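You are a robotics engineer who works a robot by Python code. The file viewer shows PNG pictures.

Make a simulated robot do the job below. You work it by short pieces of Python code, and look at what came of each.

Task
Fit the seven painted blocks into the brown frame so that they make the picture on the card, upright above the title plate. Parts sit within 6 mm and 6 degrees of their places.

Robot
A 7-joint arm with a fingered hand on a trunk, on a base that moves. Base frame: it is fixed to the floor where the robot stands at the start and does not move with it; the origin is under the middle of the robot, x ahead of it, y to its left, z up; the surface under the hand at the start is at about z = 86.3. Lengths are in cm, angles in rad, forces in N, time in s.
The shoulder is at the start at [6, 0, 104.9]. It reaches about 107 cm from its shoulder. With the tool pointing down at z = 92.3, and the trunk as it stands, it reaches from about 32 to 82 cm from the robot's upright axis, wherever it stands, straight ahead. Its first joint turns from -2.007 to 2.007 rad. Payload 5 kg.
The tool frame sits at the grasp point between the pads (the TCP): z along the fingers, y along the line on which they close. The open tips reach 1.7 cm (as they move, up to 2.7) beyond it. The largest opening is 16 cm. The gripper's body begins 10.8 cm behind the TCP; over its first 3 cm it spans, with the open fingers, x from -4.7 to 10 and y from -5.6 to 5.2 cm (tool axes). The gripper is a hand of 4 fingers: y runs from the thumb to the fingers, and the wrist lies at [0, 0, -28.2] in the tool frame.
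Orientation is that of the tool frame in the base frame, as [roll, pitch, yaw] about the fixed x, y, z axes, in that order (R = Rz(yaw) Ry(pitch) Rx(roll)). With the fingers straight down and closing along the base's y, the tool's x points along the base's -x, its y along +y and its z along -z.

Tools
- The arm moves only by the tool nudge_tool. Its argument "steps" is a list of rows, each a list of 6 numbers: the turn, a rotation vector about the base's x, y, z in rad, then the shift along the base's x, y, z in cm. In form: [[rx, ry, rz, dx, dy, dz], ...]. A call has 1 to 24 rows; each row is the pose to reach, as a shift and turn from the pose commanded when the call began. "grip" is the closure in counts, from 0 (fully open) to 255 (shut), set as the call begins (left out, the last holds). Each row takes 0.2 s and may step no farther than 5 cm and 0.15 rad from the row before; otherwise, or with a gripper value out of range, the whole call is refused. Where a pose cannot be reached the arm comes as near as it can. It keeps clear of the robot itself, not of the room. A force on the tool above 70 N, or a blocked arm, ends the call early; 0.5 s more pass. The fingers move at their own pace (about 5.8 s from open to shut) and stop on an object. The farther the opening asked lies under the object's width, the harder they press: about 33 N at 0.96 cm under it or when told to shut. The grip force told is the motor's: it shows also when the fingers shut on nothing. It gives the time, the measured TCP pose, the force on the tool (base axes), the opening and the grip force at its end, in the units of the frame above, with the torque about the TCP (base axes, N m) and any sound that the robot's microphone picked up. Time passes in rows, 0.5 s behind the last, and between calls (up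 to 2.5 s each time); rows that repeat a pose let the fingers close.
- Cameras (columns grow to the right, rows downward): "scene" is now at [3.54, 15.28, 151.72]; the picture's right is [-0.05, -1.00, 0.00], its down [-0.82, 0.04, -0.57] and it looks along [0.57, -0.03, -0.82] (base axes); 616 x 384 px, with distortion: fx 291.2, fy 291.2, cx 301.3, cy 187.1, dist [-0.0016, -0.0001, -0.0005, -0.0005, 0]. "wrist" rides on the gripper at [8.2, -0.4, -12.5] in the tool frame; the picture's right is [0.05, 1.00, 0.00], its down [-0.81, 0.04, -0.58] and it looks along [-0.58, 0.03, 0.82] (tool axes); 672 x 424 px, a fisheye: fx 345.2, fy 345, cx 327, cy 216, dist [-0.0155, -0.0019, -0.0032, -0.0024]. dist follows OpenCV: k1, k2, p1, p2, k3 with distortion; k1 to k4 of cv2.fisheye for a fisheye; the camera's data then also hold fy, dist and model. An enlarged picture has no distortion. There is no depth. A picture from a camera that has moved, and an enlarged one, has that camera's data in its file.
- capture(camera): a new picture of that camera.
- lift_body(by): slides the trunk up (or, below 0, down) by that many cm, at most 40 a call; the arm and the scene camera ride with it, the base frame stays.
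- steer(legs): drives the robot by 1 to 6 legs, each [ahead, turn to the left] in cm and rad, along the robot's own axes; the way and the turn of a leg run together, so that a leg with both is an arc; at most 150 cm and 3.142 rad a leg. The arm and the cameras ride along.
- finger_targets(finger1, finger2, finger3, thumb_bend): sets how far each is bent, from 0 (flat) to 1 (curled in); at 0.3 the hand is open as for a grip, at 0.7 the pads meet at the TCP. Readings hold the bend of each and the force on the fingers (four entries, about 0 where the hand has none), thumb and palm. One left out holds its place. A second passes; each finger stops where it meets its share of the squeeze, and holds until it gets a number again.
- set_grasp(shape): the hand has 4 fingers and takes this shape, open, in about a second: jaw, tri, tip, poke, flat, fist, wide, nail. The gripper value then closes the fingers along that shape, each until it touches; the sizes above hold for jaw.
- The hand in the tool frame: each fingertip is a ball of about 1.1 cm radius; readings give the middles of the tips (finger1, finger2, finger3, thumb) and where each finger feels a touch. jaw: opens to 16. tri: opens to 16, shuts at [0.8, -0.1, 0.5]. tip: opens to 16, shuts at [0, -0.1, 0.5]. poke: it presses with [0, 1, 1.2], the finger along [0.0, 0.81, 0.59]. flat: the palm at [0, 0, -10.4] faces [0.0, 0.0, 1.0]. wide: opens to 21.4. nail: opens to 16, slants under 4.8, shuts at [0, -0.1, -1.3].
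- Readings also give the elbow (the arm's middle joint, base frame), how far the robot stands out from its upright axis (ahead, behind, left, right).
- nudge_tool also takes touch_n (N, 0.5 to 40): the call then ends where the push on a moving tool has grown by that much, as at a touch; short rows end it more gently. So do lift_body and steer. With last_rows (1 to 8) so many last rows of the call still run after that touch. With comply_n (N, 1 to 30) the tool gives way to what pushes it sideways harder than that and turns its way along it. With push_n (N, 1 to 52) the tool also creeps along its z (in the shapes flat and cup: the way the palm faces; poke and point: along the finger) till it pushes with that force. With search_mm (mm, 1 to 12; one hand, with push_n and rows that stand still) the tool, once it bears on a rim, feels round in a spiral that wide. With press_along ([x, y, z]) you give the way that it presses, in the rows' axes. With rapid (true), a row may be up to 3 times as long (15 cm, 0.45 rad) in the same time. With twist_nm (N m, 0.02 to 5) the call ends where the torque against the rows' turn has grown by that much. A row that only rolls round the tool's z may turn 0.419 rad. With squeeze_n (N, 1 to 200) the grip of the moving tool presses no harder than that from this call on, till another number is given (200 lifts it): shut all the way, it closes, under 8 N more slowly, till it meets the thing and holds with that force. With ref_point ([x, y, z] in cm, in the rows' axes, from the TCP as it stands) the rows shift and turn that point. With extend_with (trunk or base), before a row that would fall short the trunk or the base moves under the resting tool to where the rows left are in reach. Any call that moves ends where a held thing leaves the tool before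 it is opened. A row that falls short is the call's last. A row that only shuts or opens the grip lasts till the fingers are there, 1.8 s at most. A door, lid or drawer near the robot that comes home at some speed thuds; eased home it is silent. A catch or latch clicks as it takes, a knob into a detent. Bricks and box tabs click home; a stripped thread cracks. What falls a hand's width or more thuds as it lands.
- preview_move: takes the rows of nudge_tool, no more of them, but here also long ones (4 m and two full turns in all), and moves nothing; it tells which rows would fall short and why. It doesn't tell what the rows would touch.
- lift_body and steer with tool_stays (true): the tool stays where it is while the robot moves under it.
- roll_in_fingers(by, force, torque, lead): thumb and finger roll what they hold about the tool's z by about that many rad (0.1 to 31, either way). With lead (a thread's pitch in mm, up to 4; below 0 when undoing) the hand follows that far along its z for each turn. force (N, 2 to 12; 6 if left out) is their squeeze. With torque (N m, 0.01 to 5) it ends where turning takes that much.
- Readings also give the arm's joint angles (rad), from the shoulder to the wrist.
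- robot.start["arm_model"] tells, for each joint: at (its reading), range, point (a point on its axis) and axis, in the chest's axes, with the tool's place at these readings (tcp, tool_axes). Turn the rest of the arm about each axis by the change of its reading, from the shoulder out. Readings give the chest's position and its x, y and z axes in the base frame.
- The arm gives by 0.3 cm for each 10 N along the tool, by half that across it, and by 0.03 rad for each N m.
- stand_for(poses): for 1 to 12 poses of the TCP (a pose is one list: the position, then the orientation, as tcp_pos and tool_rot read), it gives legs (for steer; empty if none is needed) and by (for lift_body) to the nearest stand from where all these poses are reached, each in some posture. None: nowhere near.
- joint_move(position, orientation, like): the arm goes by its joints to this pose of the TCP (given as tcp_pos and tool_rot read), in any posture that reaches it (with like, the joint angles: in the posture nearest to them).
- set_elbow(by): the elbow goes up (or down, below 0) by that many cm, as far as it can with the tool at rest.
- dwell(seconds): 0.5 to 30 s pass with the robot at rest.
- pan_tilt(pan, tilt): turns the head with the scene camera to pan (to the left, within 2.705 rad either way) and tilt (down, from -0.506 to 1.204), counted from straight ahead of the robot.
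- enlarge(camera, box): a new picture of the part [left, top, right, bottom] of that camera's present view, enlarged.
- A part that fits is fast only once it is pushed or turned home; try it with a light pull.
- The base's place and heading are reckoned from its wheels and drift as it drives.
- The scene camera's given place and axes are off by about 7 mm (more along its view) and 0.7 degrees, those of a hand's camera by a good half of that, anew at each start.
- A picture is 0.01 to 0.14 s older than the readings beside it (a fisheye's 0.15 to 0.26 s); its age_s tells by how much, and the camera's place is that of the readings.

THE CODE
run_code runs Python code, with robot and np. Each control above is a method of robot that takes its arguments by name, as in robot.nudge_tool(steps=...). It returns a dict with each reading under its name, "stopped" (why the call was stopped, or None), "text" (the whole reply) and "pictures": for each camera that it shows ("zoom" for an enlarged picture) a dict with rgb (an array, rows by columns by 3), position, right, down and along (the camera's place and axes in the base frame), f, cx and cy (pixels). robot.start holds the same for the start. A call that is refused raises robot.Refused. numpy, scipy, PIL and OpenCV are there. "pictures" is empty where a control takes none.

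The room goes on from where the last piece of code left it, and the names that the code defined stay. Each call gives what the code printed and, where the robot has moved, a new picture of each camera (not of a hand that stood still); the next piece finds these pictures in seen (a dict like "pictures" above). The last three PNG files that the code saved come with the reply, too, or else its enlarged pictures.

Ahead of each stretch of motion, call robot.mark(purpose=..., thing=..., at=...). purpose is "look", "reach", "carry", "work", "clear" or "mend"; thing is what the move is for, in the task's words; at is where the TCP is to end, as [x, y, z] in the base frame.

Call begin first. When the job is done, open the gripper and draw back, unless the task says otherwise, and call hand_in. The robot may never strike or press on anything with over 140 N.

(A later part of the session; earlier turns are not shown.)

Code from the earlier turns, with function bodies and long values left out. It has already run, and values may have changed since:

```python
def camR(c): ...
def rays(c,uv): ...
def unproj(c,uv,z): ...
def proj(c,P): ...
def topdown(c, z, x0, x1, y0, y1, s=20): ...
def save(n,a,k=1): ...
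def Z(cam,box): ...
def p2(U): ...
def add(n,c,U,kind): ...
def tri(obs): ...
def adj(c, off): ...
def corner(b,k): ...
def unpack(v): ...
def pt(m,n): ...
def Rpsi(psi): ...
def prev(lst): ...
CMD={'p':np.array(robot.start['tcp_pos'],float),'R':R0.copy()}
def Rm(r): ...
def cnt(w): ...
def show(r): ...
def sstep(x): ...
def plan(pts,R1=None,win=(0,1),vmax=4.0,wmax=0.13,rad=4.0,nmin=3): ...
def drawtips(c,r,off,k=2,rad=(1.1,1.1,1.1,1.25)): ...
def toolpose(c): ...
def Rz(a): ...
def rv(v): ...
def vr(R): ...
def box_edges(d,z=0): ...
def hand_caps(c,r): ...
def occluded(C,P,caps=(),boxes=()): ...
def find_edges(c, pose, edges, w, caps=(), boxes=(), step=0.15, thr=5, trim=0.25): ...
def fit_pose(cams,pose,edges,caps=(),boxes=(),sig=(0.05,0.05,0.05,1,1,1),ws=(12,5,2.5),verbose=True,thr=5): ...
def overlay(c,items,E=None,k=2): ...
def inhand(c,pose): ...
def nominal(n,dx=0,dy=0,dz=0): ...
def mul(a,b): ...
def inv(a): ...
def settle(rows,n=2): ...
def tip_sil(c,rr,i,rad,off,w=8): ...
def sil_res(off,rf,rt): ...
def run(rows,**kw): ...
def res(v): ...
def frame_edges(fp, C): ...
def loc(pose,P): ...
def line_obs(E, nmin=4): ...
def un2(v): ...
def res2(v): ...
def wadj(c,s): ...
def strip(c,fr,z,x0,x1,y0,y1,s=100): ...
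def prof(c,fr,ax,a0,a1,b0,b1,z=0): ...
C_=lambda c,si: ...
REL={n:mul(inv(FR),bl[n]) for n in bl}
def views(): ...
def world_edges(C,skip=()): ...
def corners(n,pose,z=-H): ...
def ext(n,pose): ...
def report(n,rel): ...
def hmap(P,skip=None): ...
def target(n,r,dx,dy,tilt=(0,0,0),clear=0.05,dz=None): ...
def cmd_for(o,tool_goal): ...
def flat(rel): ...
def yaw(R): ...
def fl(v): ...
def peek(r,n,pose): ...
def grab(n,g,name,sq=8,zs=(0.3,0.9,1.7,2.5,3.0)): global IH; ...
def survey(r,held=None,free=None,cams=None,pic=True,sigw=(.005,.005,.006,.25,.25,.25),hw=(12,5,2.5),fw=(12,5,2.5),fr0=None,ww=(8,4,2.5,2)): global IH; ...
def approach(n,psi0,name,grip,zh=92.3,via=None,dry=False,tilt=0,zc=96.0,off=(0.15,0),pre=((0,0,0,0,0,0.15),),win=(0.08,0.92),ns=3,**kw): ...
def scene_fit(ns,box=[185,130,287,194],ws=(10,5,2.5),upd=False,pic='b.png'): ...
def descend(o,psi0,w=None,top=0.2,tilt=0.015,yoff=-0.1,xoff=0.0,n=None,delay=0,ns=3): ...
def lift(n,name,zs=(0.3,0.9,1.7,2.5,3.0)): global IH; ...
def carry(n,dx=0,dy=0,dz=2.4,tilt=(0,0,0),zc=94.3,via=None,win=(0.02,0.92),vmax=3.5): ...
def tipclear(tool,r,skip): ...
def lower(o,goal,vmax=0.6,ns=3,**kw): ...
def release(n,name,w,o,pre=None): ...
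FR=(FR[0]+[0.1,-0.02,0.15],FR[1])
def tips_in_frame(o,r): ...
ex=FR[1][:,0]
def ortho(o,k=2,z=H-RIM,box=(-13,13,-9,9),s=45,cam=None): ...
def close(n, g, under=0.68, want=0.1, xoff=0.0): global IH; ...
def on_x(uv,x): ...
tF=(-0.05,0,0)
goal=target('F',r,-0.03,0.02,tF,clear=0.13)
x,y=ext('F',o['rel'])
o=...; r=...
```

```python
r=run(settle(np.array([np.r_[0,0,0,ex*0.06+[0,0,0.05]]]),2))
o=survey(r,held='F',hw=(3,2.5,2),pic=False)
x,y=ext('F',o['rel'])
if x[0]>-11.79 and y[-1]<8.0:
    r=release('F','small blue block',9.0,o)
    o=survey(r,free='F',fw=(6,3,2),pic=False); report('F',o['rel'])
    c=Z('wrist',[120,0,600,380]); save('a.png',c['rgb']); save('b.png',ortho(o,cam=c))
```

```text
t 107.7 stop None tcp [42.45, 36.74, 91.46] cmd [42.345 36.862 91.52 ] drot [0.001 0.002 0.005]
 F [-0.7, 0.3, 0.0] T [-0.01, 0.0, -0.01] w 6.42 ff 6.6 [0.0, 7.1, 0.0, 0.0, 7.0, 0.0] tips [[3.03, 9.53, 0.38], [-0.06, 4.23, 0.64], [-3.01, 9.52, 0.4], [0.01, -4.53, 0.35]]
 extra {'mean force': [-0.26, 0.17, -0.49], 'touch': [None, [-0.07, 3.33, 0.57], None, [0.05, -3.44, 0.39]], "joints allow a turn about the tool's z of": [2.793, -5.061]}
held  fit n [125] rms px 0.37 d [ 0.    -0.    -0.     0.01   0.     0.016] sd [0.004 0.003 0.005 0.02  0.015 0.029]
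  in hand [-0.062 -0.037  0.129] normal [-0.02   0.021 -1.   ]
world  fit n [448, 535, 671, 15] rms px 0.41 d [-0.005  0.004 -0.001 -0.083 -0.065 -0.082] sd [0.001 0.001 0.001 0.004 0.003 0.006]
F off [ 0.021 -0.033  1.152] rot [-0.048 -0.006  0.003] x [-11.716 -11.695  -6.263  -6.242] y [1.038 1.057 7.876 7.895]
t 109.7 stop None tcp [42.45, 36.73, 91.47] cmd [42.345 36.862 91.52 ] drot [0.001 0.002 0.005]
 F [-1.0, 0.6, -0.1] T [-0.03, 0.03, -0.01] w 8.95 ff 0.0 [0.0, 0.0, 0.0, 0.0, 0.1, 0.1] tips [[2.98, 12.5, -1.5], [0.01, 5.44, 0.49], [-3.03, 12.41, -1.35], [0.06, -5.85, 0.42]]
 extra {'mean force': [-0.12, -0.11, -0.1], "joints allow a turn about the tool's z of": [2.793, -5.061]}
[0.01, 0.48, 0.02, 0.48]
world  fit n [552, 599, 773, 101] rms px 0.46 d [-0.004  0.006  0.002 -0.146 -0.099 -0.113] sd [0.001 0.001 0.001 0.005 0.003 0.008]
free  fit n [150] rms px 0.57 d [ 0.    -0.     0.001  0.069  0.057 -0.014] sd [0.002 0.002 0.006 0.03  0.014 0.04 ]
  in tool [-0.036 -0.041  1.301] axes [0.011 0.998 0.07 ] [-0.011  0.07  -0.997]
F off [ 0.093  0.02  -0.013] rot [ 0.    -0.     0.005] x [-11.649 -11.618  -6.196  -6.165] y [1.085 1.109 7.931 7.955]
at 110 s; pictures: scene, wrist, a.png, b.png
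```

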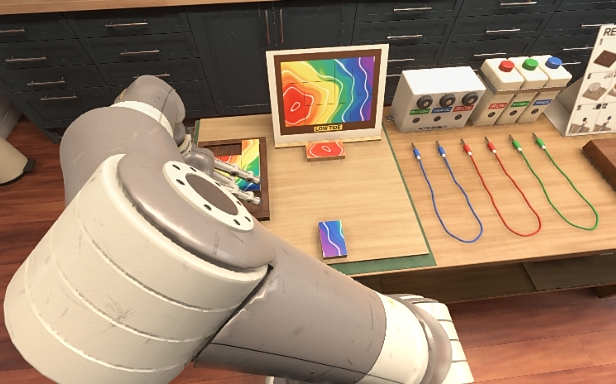

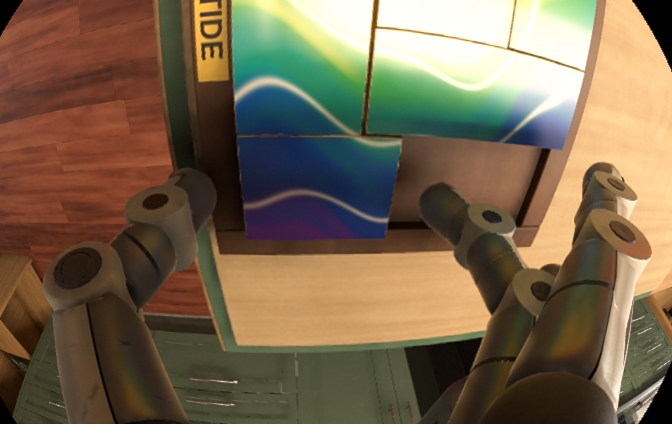

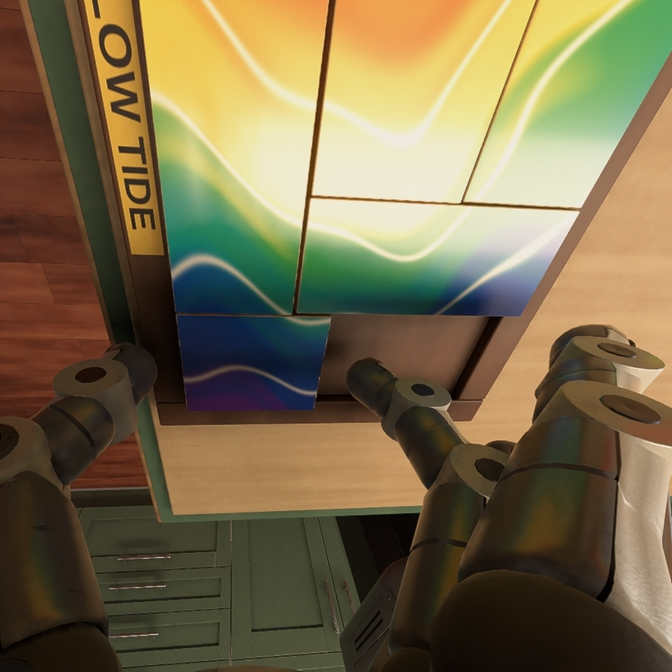

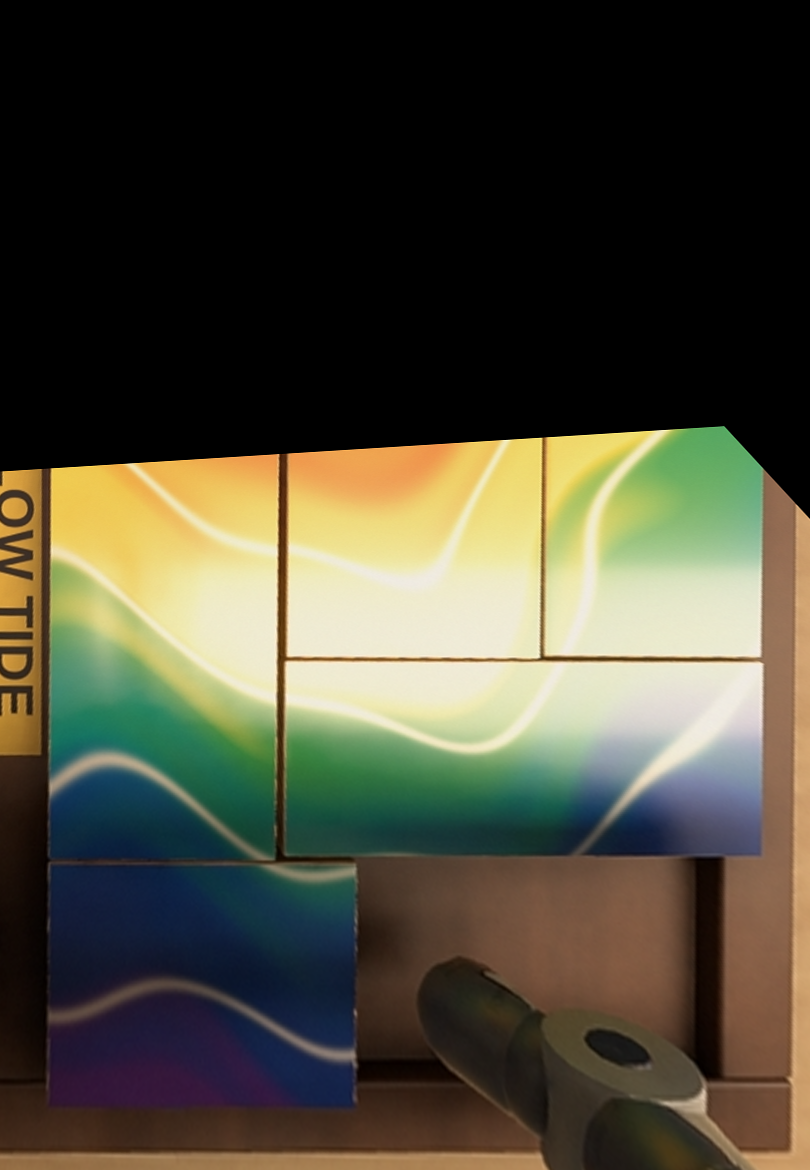

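```python
REL['F']=flat(o['rel']); REL['F']=(REL['F'][0]+[-0.04,0,0],REL['F'][1])
rows=approach('G',-np.pi/2,'purple block',cnt(10.3),tilt=0.02,pre=None,off=(0.2,0),vmax=3.3,dry=True,zh=97.3,zc=97.4)
last=rows[-1].copy(); last[5]-=3.3
tx=robot.preview_move(steps=np.vstack([rows,last]).tolist())['text']; print(tx); assert tx.startswith('every')
b=mul(FR,REL['G']); robot.mark(purpose='reach',thing='purple block',at=fl([b[0][0],b[0][1],89.2]))
r=run(rows,grip=cnt(10.3))
r=robot.lift_body(by=-5); print(r['text']); CMD['p']=CMD['p']+[0,0,-5]
```

```text
20 rows
every row is in reach
fingertips at the last pose, as now bent (base frame): [[44.5, 11.1, 99.0], [37.7, 7.8, 96.8], [44.7, 5.1, 98.9], [26.4, 7.3, 96.7]]
every row is in reach
fingertips at the last pose, as now bent (base frame): [[44.5, 11.1, 95.7], [37.7, 7.8, 93.5], [44.7, 5.1, 95.6], [26.4, 7.3, 93.4]]
t 118.0 stop None tcp [32.24, 7.49, 97.29] cmd [32.218  7.527 97.3  ] drot [ 0.002 -0.003 -0.001]
 F [0.5, 0.0, 0.4] T [-0.02, -0.03, 0.0] w 10.05 ff 0.0 [0.0, 0.0, 0.0, 0.0, 0.1, 0.0] tips [[2.98, 12.5, -1.5], [0.01, 6.15, 0.57], [-3.03, 12.41, -1.35], [-0.01, -6.42, 0.36]]
 extra {"joints allow a turn about the tool's z of": [2.618, -3.665]}
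clock: 119.2
tcp_pos: [32.15, 7.44, 92.32]
tool_rot: [3.117, -0.003, 1.616]
ft_force: [-0.1, 0.0, 0.6]
wrist_torque: [0.02, 0.04, 0.02]
gripper_width: 10.05
finger_force: 0.1
shape: tip
bend: [0.01, 0.45, 0.02, 0.45]
finger forces: [0.1, 0.0, 0.1, 0.0, 0.0, 0.0]
fingertips: [[2.98, 12.5, -1.5], [0.01, 6.15, 0.57], [-3.03, 12.41, -1.35], [-0.01, -6.42, 0.36]]
joint angles: [1.531, 0.792, 2.239, 2.485, -1.089, 1.496, 0.618]
elbow: [10.15, -25.64, 128.82]
trunk travel left (down, up): [-60.8, 38.2]
robot x, y, heading: [-0.1, 0.09, -0.005]
stands out: [46.3, 30.2, 34.5, 34.5]
chest position: [1.26, -0.09, 100.13]
chest axes: [[0.9999, 0.0, -0.0122], [0.0, 1.0, 0.0], [0.0122, 0.0, 0.9999]]
head pan, tilt: [-0.051, 0.956]
at 119 s; pictures: scene, wrist
```

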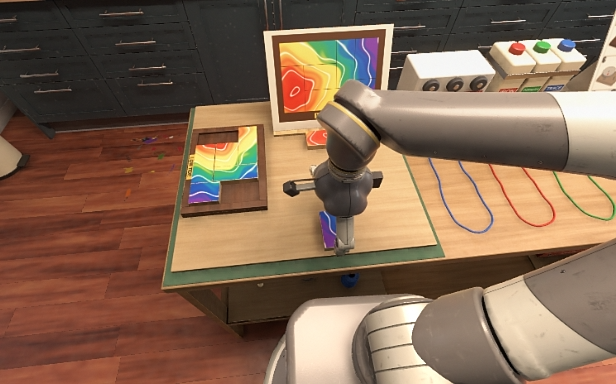

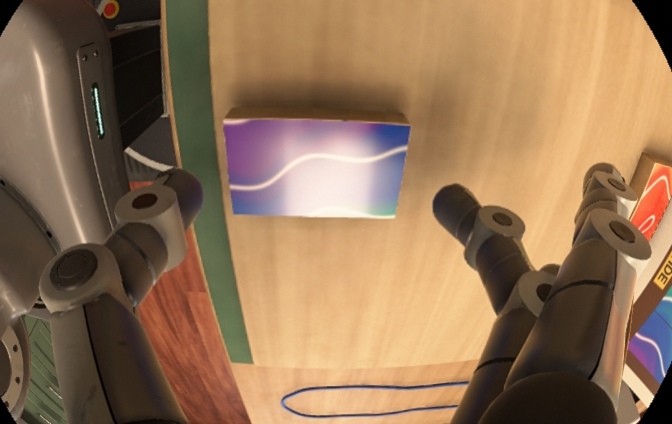

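```python
q=scene_fit('BCDEF',box=[170,120,285,220],ws=(2,1.5,1.5))
o=survey(r,free='G',pic=False); print(o['rel'][0]-REL['G'][0],yaw(o['rel'][1])-yaw(REL['G'][1]))
o['pf']=(o['pf'][0],rv([-0.003,0.001,0])@Rz(yaw(o['pf'][1])))
r=descend(o,-np.pi/2,top=0.26,tilt=0.026,yoff=-0.13,n=6)
g=peek(r,'G',o['pf'])
```

```text
B off [ 0.016 -0.053  0.   ] rot [ 0.     0.    -0.004] x [-6.103 -6.083  6.215  6.236] y [2.795 2.844 7.85  7.899]
C off [ 0.012 -0.092 -0.   ] rot [-0.     0.    -0.005] x [-1.623 -1.595  6.218  6.246] y [-3.038 -2.998  2.614  2.653]
D off [0.033 0.001 0.   ] rot [ 0.     0.    -0.014] x [-1.607 -1.54  11.705 11.772] y [-8.019 -7.834 -3.164 -2.978]
E off [ 0.048 -0.044  0.   ] rot [ 0. -0. -0.] x [-6.084 -6.079 -1.725 -1.72 ] y [-7.959 -7.957  2.668  2.67 ]
F off [ 0.072  0.017 -0.   ] rot [-0.    -0.    -0.004] x [-11.668 -11.64   -6.216  -6.187] y [1.083 1.106 7.929 7.952]
world  fit n [0, 0, 195, 0] rms px 0.29 d [-0.002 -0.001 -0.     0.202 -0.034 -0.1  ] sd [0.003 0.004 0.002 0.053 0.025 0.077]
free  fit n [180] rms px 0.40 d [-0.    -0.     0.    -0.017  0.005  0.051] sd [0.002 0.002 0.005 0.012 0.021 0.034]
  in tool [-0.046 -0.231  3.323] axes [0.002 1.    0.022] [ 0.006  0.022 -1.   ]
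[-0.017  0.006  0.051] 0.00023438715201493869
move [-0.029 -0.038 -3.064] [-0.006 -0.002  0.002]
t 121.1 stop None tcp [32.05, 7.58, 89.29] cmd [32.189  7.489 89.236] drot [-0.003 -0.002  0.004]
 F [0.5, 0.8, -0.6] T [0.0, 0.0, -0.01] w 10.05 ff 0.0 [0.0, 0.0, 0.0, 0.1, 0.0, 0.1] tips [[2.98, 12.5, -1.5], [0.01, 6.15, 0.57], [-3.03, 12.41, -1.35], [-0.01, -6.42, 0.36]]
 extra {'mean force': [-0.44, 0.03, 0.26], "joints allow a turn about the tool's z of": [2.618, -3.665]}
  fit n [180] rms px 0.49 d [ 0.005 -0.    -0.002 -0.121 -0.12  -0.062] sd [0.006 0.008 0.005 0.017 0.021 0.028]
  in tool [-0.045 -0.148  0.272] x axis [-0.01   1.     0.023] normal [-0.009  0.023 -1.   ]
at 121 s; pictures: scene, wrist, b.png, a.png
```

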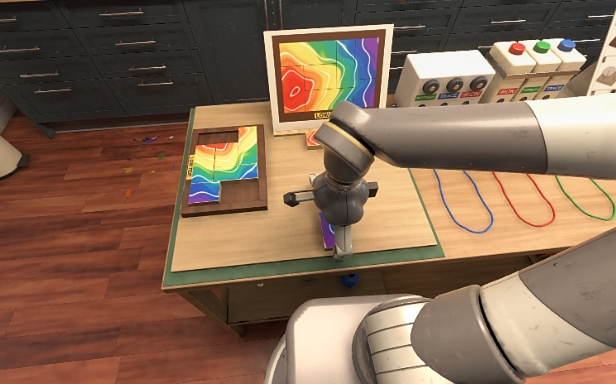

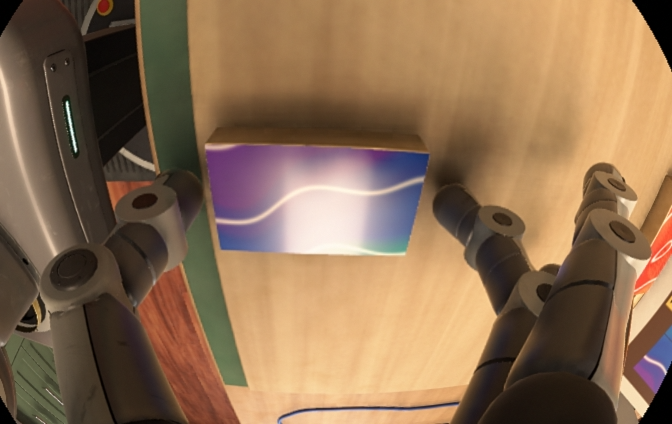

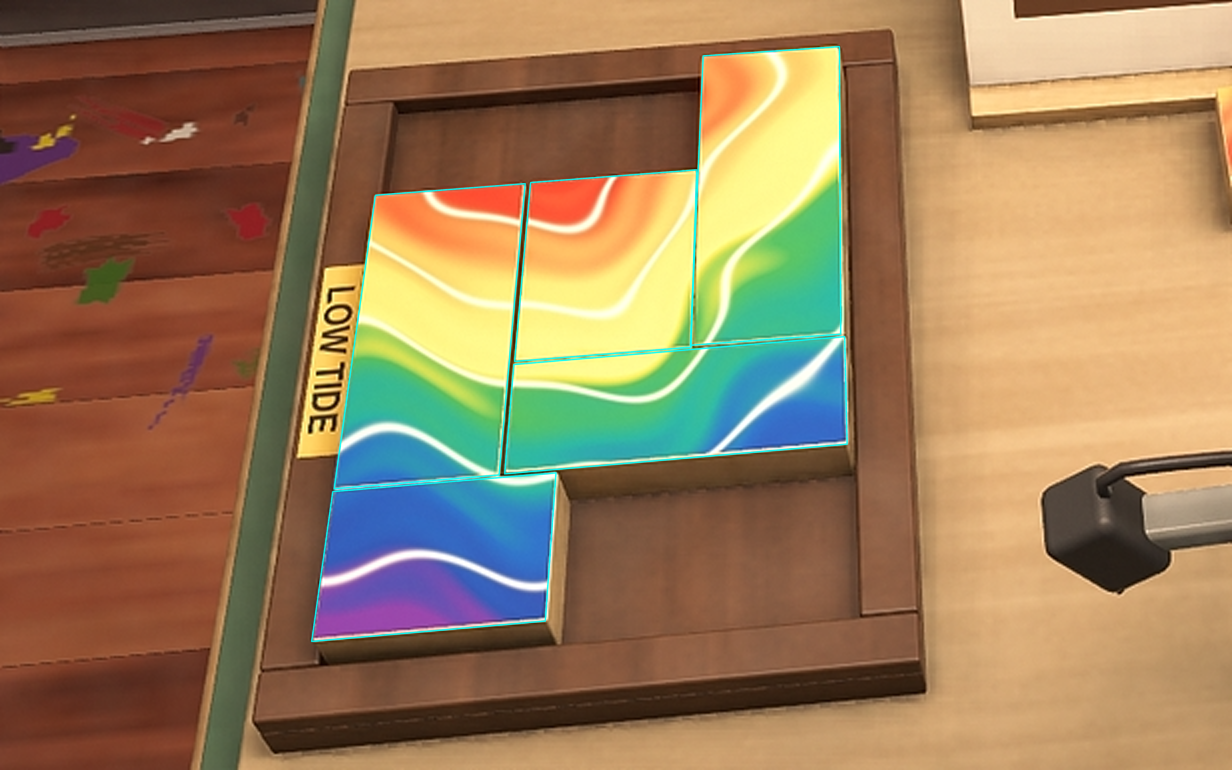

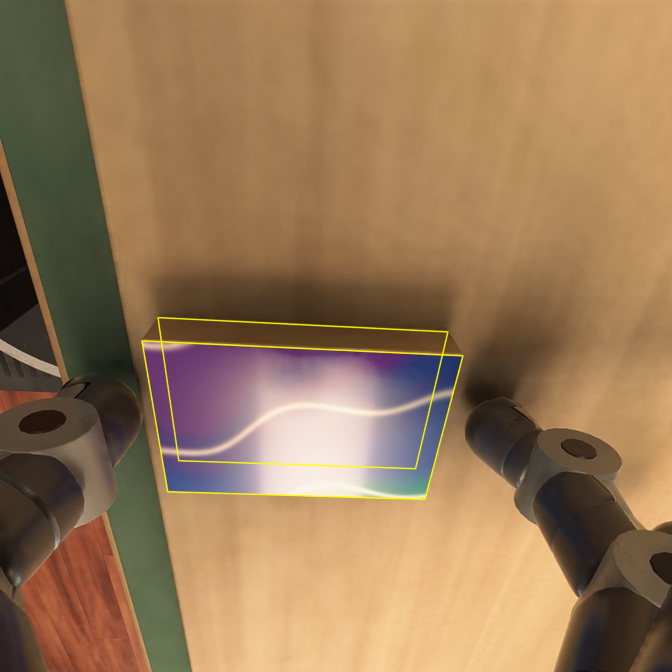

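```python
REL['B']=flat(q['B']); REL['B']=(REL['B'][0]+[0,0.015,0],REL['B'][1]); REL['F']=(flat(q['F'])[0],nominal('F')[1])
r,g=close('G',g,under=0.62,want=0.10)
assert r['finger forces'][1]>3
r=lift('G','purple block')
tG=(0.062,0,0)
r=carry('G',dx=-0.05,dy=0.0,dz=2.6,tilt=tG)
o=survey(r,held='G'); print(r['bend'])
goal=target('G',r,0.03,0.04,tG,clear=0.2)
```

```text
top at thumb 0.17144698072975156 at finger 0.371864258292031 dz -0.07144698072975156 dx [ 0.003 -0.045  0.   ]
t 123.4 stop None tcp [32.24, 7.42, 89.08] cmd [32.191  7.443 89.165] drot [-0.003 -0.002  0.004]
 F [0.5, 0.1, 0.2] T [-0.01, 0.0, 0.01] w 8.44 ff 7.1 [0.0, 6.8, 0.0, 0.0, 6.8, 0.0] tips [[3.0, 9.89, 0.26], [-0.04, 5.14, 0.59], [-3.05, 9.95, 0.28], [0.0, -5.74, 0.37]]
 extra {'mean force': [0.15, -0.15, 0.12], 'touch': [None, [-0.02, 4.27, 0.58], None, [0.02, -4.54, 0.48]], "joints allow a turn about the tool's z of": [2.618, -3.665]}
[0.24, 0.5, 0.24, 0.48]
  fit n [156] rms px 0.45 d [ 0.007  0.    -0.     0.074  0.087  0.112] sd [0.006 0.007 0.005 0.017 0.022 0.031]
  in tool [ 0.029 -0.192  0.131] x axis [-0.009  1.     0.023] normal [-0.015  0.023 -1.   ]
t 124.9 stop None tcp [32.09, 7.5, 92.12] cmd [32.191  7.443 92.165] drot [-0.001 -0.002  0.004]
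 F [0.6, -0.7, -0.3] T [-0.02, -0.03, -0.01] w 9.22 ff 29.1 [0.1, 26.4, 0.1, 0.1, 26.5, 0.0] tips [[3.03, 9.6, 0.47], [0.04, 5.0, 0.67], [-3.0, 9.49, 0.59], [-0.06, -5.6, 0.42]]
 extra {'touch': [None, [0.03, 4.22, 0.63], None, [-0.01, -4.58, 0.52]], "joints allow a turn about the tool's z of": [2.618, -3.665]}
  fit n [147] rms px 0.32 d [ 0.001 -0.001  0.004 -0.04  -0.012  0.015] sd [0.005 0.007 0.005 0.018 0.022 0.033]
  in tool [ 0.019 -0.233  0.115] x axis [-0.004  1.     0.022] normal [-0.016  0.022 -1.   ]
21 rows
every row is in reach
fingertips at the last pose, as now bent (base frame): [[39.2, 38.4, 93.4], [42.5, 34.1, 92.8], [45.2, 38.8, 93.3], [43.0, 23.6, 92.1]]
t 129.3 stop None tcp [42.69, 29.0, 92.95] cmd [42.762 29.125 93.051] drot [ 0.006 -0.001 -0.   ]
 F [-0.4, 0.1, -0.6] T [-0.02, -0.03, 0.03] w 9.31 ff 33.2 [0.0, 31.0, 0.0, 0.1, 30.9, 0.1] tips [[3.03, 9.6, 0.47], [0.04, 5.0, 0.67], [-3.0, 9.49, 0.59], [-0.06, -5.6, 0.42]]
 extra {'mean force': [0.24, -0.12, -0.55], 'touch': [None, [0.01, 4.37, 0.58], None, [0.01, -4.62, 0.41]], "joints allow a turn about the tool's z of": [4.189, -2.269]}
held  fit n [142] rms px 0.35 d [-0.009  0.002  0.001 -0.014  0.042  0.08 ] sd [0.01  0.007 0.006 0.025 0.023 0.036]
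  in hand [ 0.029 -0.183  0.039] normal [-0.019  0.031 -0.999]
world  fit n [844, 614, 464, 759] rms px 0.47 d [ 0.001 -0.005  0.001  0.029 -0.017  0.154] sd [0.001 0.001 0.001 0.007 0.004 0.007]
G off [0.007 0.158 2.866] rot [0.056 0.005 0.001] x [-11.725 -11.715  -6.272  -6.262] y [-7.757 -7.749  1.065  1.073]
[0.27, 0.51, 0.27, 0.45]
clearances [0.87  0.2   0.754 0.316 1.276] dz 1.5500405041025005
at 129 s; pictures: scene, wrist, a.png
```

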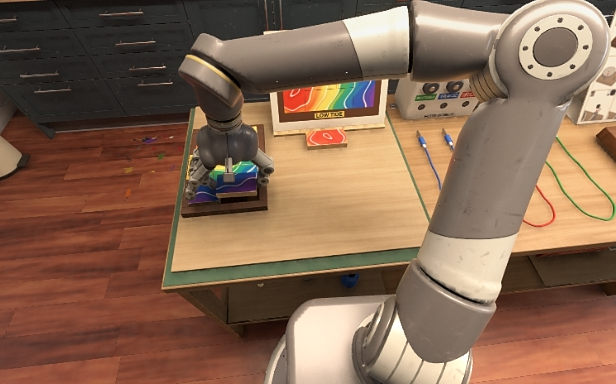

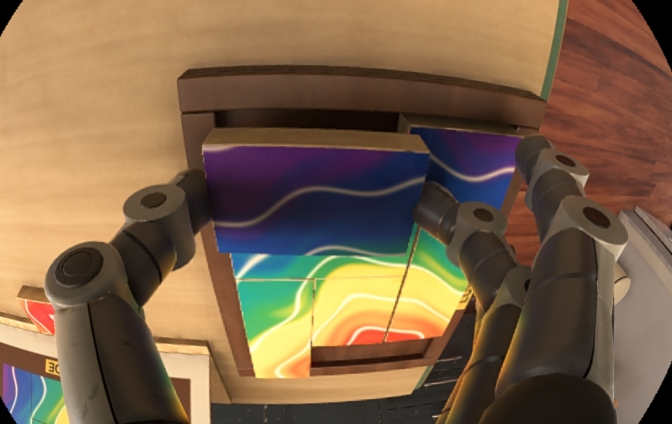

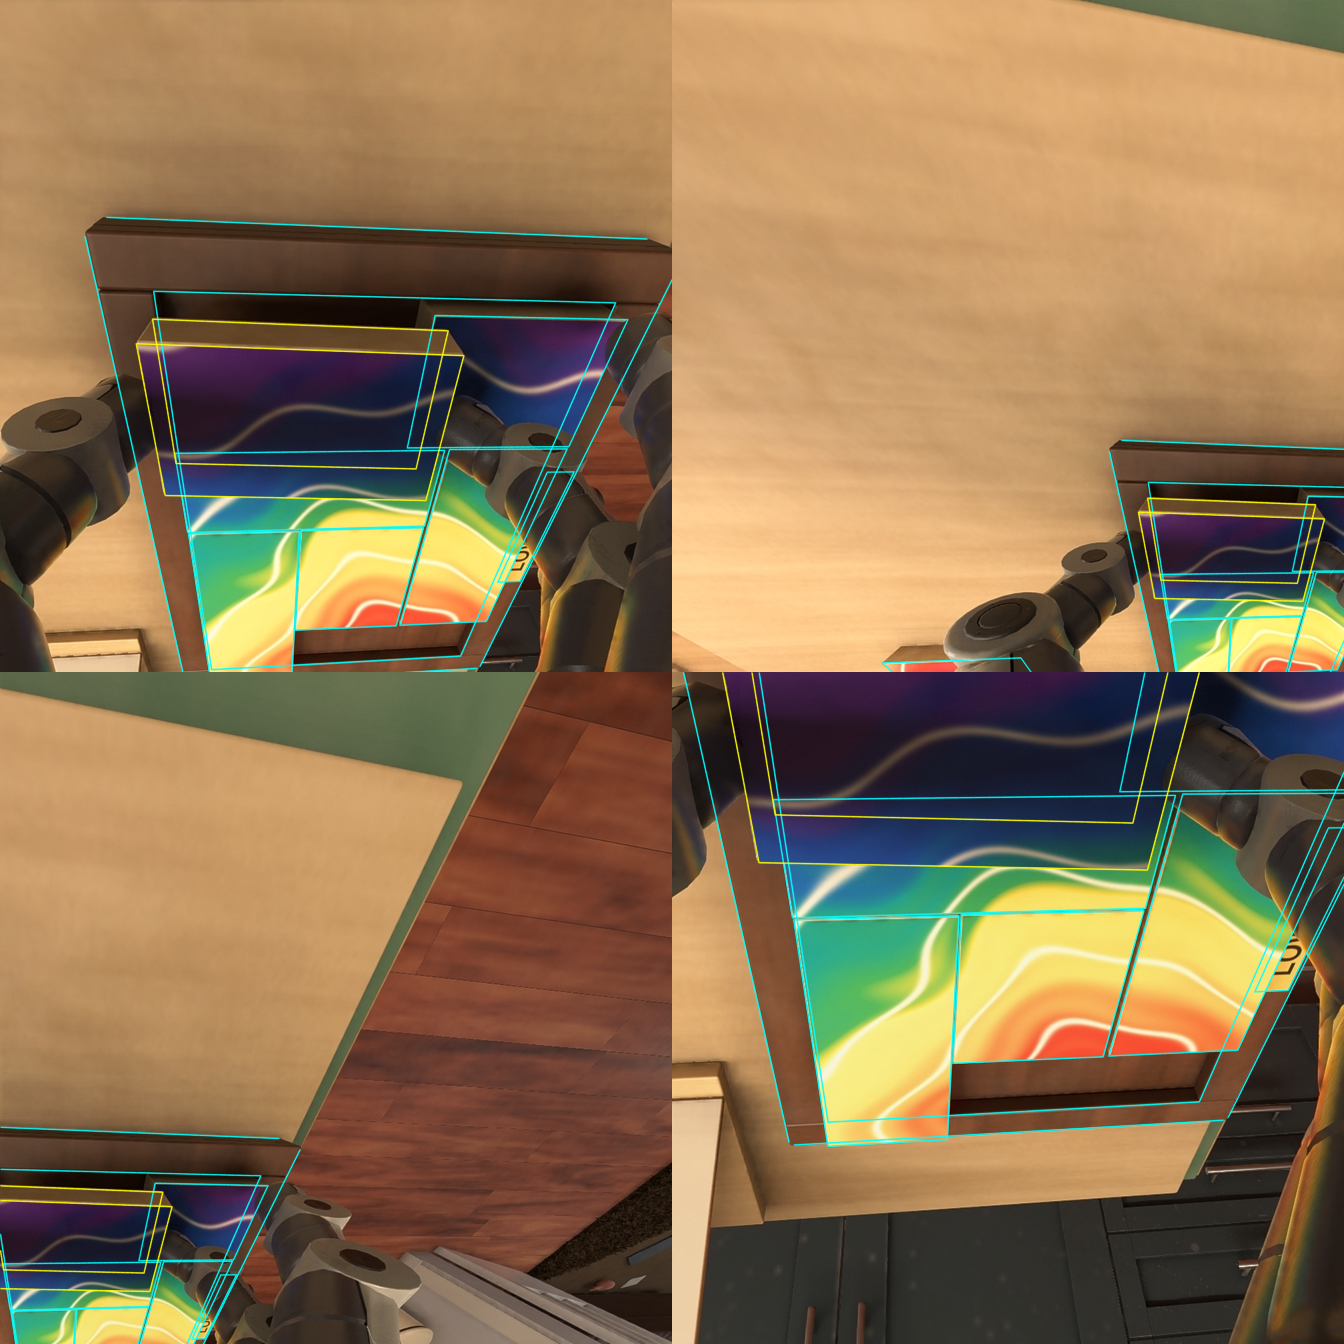

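```python
tG=(0.066,0,0)
goal=target('G',r,0.05,0.04,tG,dz=2.15)
r=lower(o,goal,vmax=0.4,squeeze_n=8)
o=survey(r,held='G',hw=(5,3,2),pic=False)
goal=target('G',r,0.06,0.05,tG,clear=0.16)
```

```text
clearances [1.509 0.82  1.393 0.893 1.859] dz 2.15
move [ 0.045 -0.132 -0.715] [ 0.01  -0.004 -0.001]
t 130.9 stop None tcp [42.76, 28.94, 92.32] cmd [42.808 28.993 92.336] drot [0.003 0.002 0.001]
 F [-0.8, -0.5, 0.2] T [0.01, 0.03, -0.01] w 9.78 ff 8.4 [0.0, 7.8, 0.0, 0.0, 7.9, 0.1] tips [[3.01, 9.43, 0.52], [0.04, 5.0, 0.67], [-3.0, 9.49, 0.59], [-0.07, -5.66, 0.41]]
 extra {'mean force': [0.08, -0.08, -0.42], 'touch': [None, [-0.08, 4.21, 0.53], None, [-0.03, -4.74, 0.47]], "joints allow a turn about the tool's z of": [4.189, -2.269]}
held  fit n [147] rms px 0.32 d [-0.005  0.001  0.001 -0.001 -0.033 -0.005] sd [0.01  0.006 0.006 0.023 0.02  0.034]
  in hand [ 0.031 -0.217  0.041] normal [-0.02   0.036 -0.999]
world  fit n [796, 539, 432, 763] rms px 0.47 d [-0.002 -0.004  0.    -0.032 -0.005 -0.032] sd [0.001 0.001 0.001 0.006 0.004 0.007]
G off [0.079 0.018 2.089] rot [0.061 0.006 0.002] x [-11.656 -11.638  -6.203  -6.185] y [-7.899 -7.885  0.921  0.934]
clearances [0.756 0.16  0.757 0.182 1.167] dz 1.4588031868628206
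at 131 s; pictures: scene, wrist, 314_zoom.png, 315_zoom.png, 316_zoom.png
```

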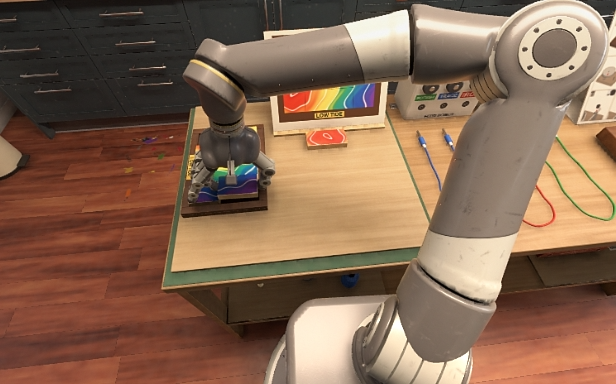

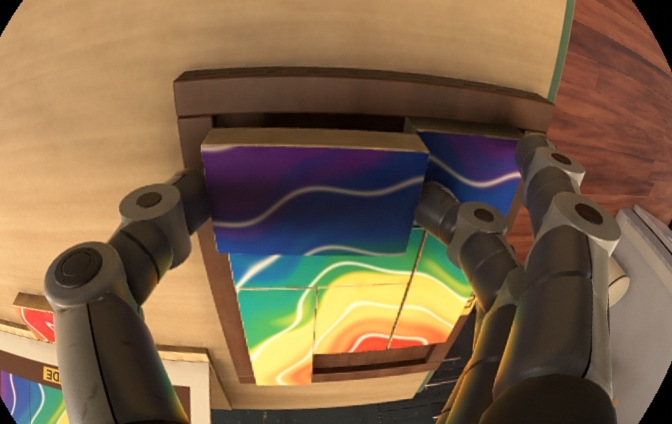

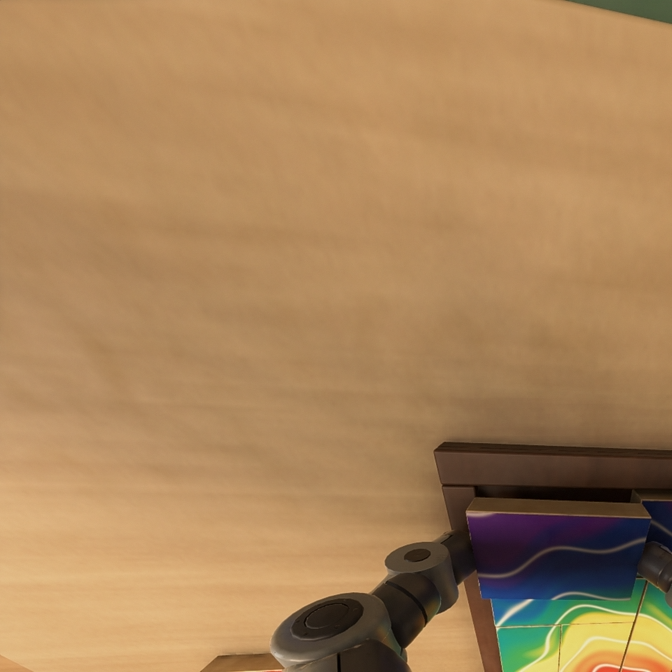

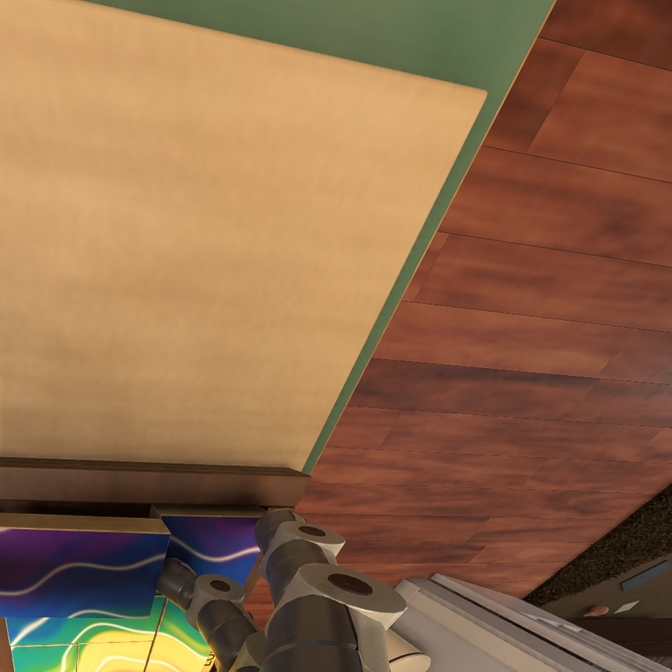

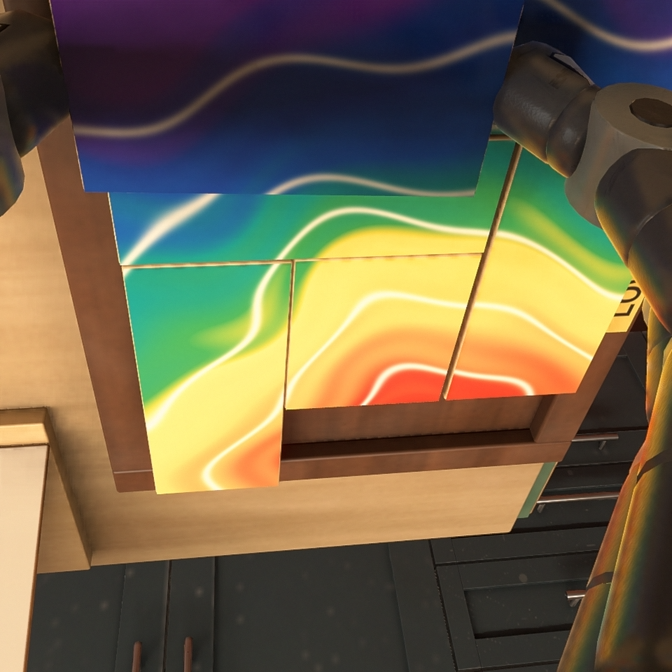

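```python
tG=(0.052,0.003,0)
goal=target('G',r,0.06,0.02,tG,clear=0.02)
r=lower(o,goal,vmax=0.35)
o=survey(r,held='G',hw=(3,2.5,2)); print(tipclear(mul(inv(o['fr']),o['tp']),r,'G'))
sh=Z('scene',[180,160,280,222]); save('b.png',sh['rgb'],2)
```

```text
clearances [0.564 0.02  0.546 0.197 1.153] dz 1.3909186688573483
move [-0.023  0.015 -0.699] [-0.009 -0.004 -0.002]
t 132.2 stop None tcp [42.63, 28.99, 91.69] cmd [42.784 29.008 91.637] drot [0.003 0.    0.004]
 F [-0.6, 0.1, 0.4] T [0.02, 0.03, -0.01] w 9.81 ff 7.9 [0.0, 8.3, 0.0, 0.1, 7.8, 0.0] tips [[3.02, 9.54, 0.36], [0.04, 5.0, 0.67], [-3.0, 9.49, 0.59], [-0.07, -5.66, 0.41]]
 extra {'mean force': [0.0, -0.02, 0.23], 'touch': [None, [-0.05, 4.29, 0.72], None, [0.03, -4.71, 0.51]], "joints allow a turn about the tool's z of": [4.189, -2.269]}
held  fit n [133] rms px 0.33 d [-0.     0.    -0.001 -0.001  0.001 -0.005] sd [0.004 0.003 0.004 0.017 0.014 0.025]
  in hand [ 0.032 -0.216  0.046] normal [-0.02   0.036 -0.999]
world  fit n [776, 516, 406, 779] rms px 0.48 d [-0.001 -0.004 -0.001  0.011 -0.092 -0.015] sd [0.001 0.001 0.001 0.006 0.004 0.007]
G off [0.006 0.013 1.422] rot [0.051 0.    0.002] x [-11.728 -11.713  -6.275  -6.26 ] y [-7.904 -7.895  0.92   0.93 ]
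[0.793 0.05  0.579 0.241]
at 132 s; pictures: scene, wrist, a.png, b.png
```

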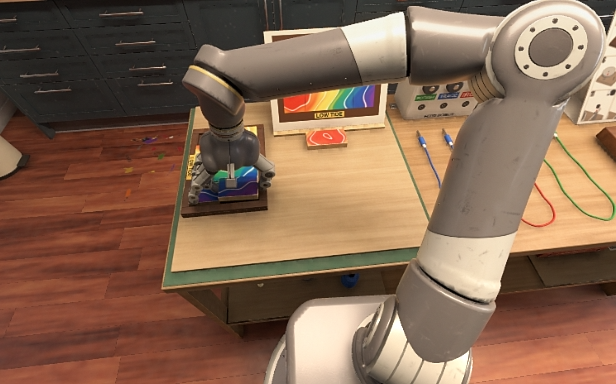

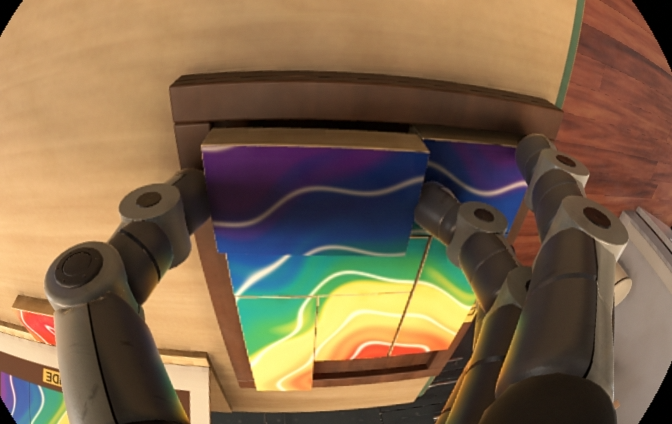

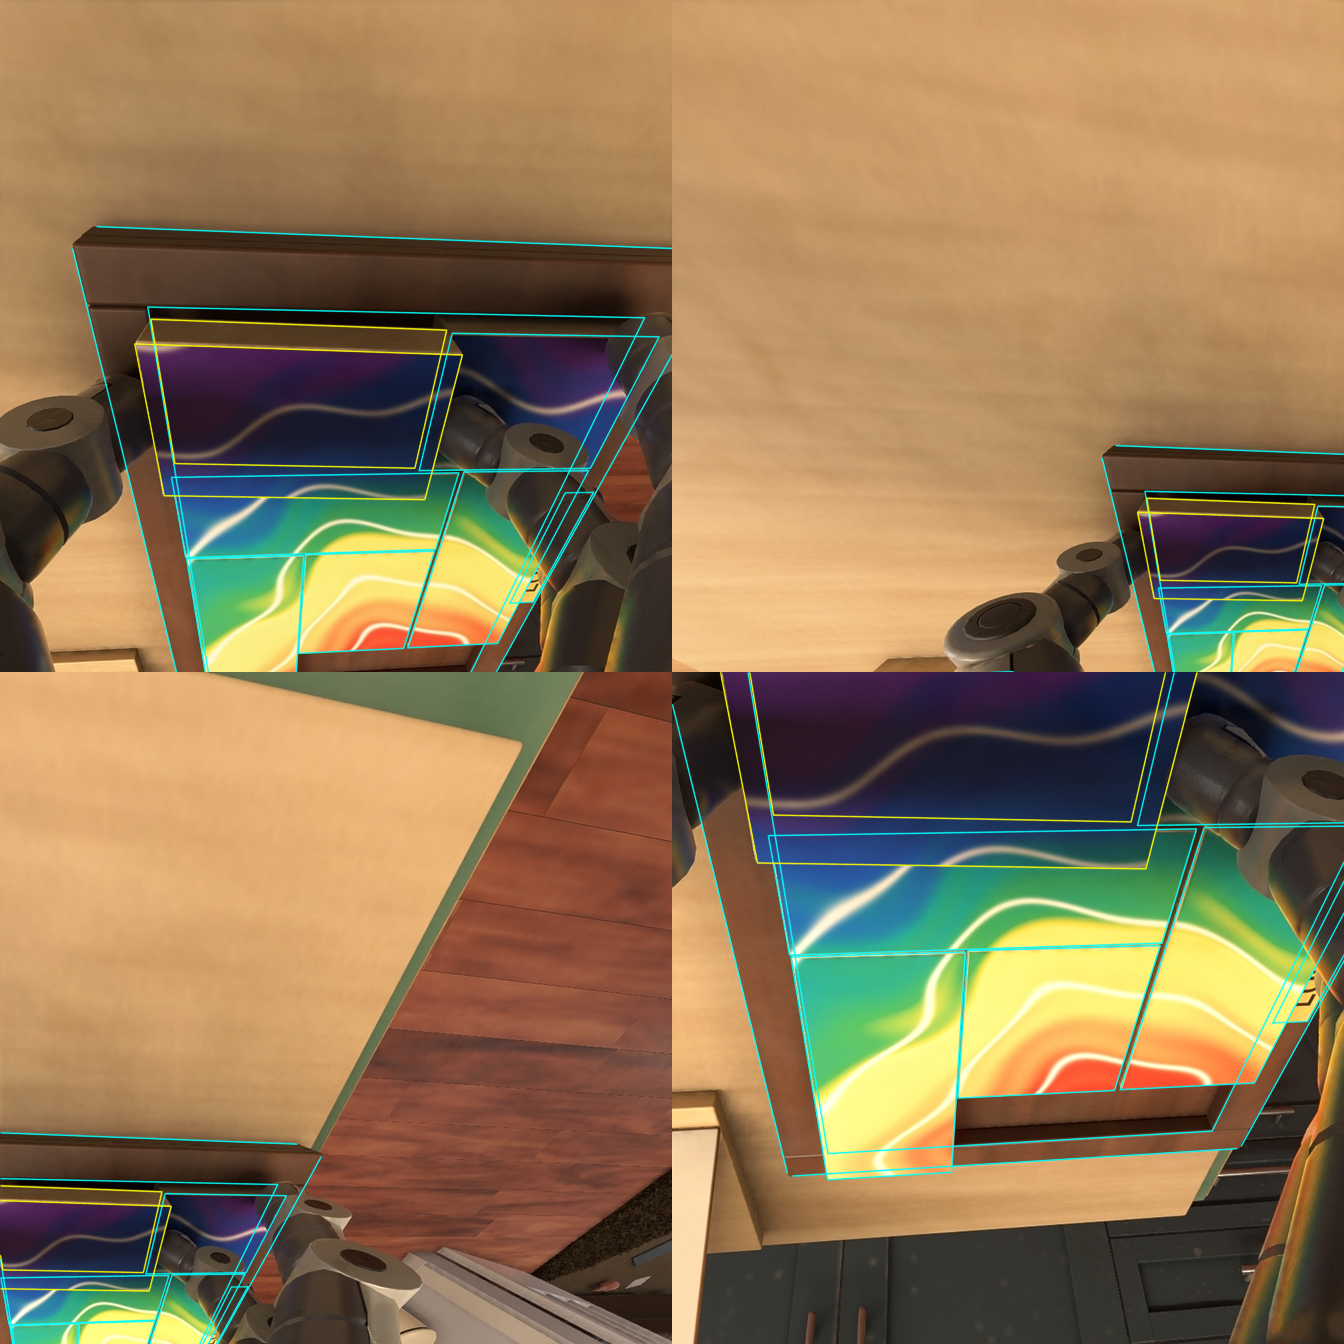

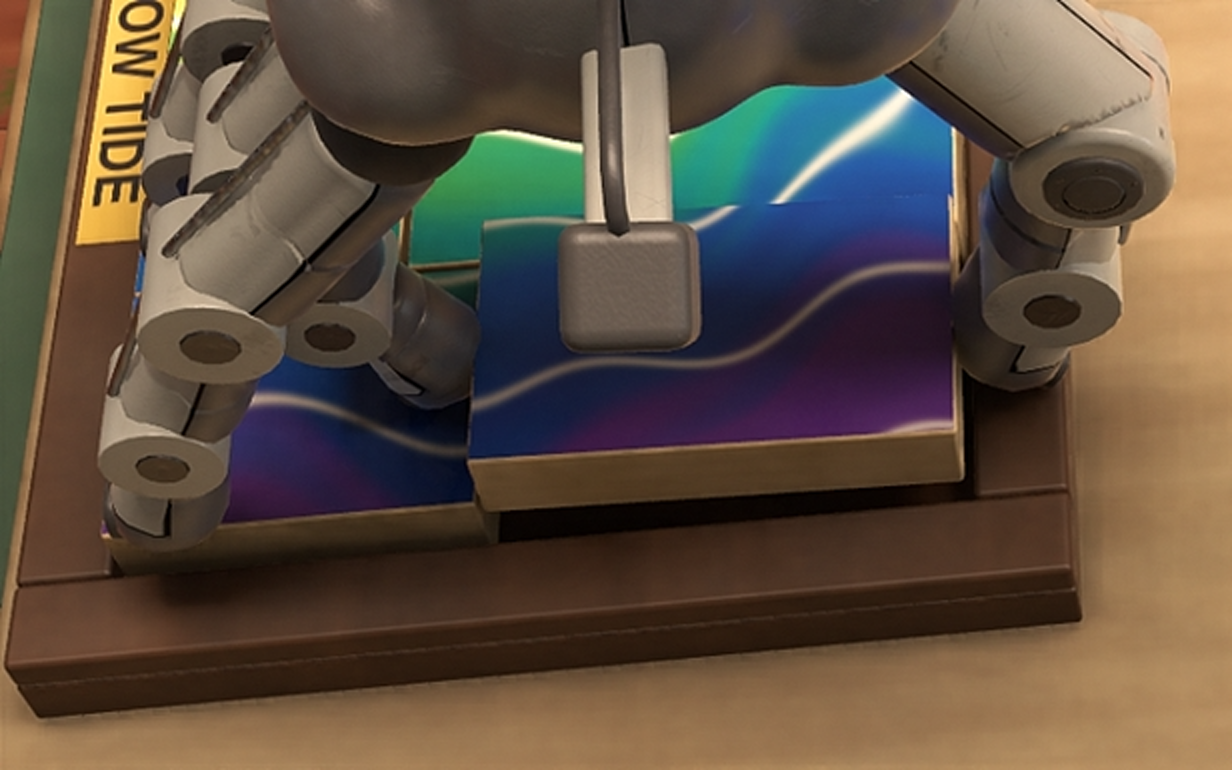

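```python
r=run(settle(np.array([np.r_[0,0,0,ex*0.07+[0,0.04,0.03]]]),2))
o=survey(r,held='G',hw=(3,2.5,2),pic=False)
x,y=ext('G',o['rel'])
if x[0]>-11.76 and x[-1]<-6.12 and y[0]>-7.94 and y[-1]<1.04:
    r=release('G','purple block',12.4,o)
    o=survey(r,free='G',fw=(4,3,2),pic=False); report('G',o['rel'])
    c=Z('wrist',[120,40,560,420]); save('a.png',ortho(o,cam=c))
    sh=Z('scene',[180,160,280,222]); save('b.png',sh['rgb'],2)
```

```text
t 132.9 stop None tcp [42.66, 29.01, 91.73] cmd [42.854 29.052 91.667] drot [ 0.003 -0.001  0.003]
 F [-0.2, 0.3, -1.8] T [-0.01, 0.01, 0.03] w 9.81 ff 8.1 [0.1, 8.0, 0.0, 0.1, 7.9, 0.0] tips [[3.02, 9.54, 0.36], [0.04, 5.0, 0.67], [-3.0, 9.49, 0.59], [-0.07, -5.66, 0.41]]
 extra {'mean force': [0.56, -0.16, -0.78], 'touch': [None, [0.05, 4.27, 0.62], None, [0.01, -4.74, 0.41]], "joints allow a turn about the tool's z of": [4.189, -2.269]}
held  fit n [134] rms px 0.34 d [-0.     0.    -0.     0.002 -0.001 -0.004] sd [0.004 0.003 0.004 0.018 0.015 0.025]
  in hand [ 0.031 -0.218  0.05 ] normal [-0.02   0.036 -0.999]
world  fit n [771, 509, 408, 771] rms px 0.47 d [-0.001 -0.006 -0.     0.021 -0.083 -0.042] sd [0.001 0.001 0.001 0.006 0.004 0.007]
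G off [0.16  0.028 1.438] rot [0.051 0.    0.001] x [-11.572 -11.561  -6.119  -6.108] y [-7.888 -7.881  0.937  0.944]
at 133 s; pictures: scene, wrist, 327_zoom.png, 328_zoom.png, 329_zoom.png
```

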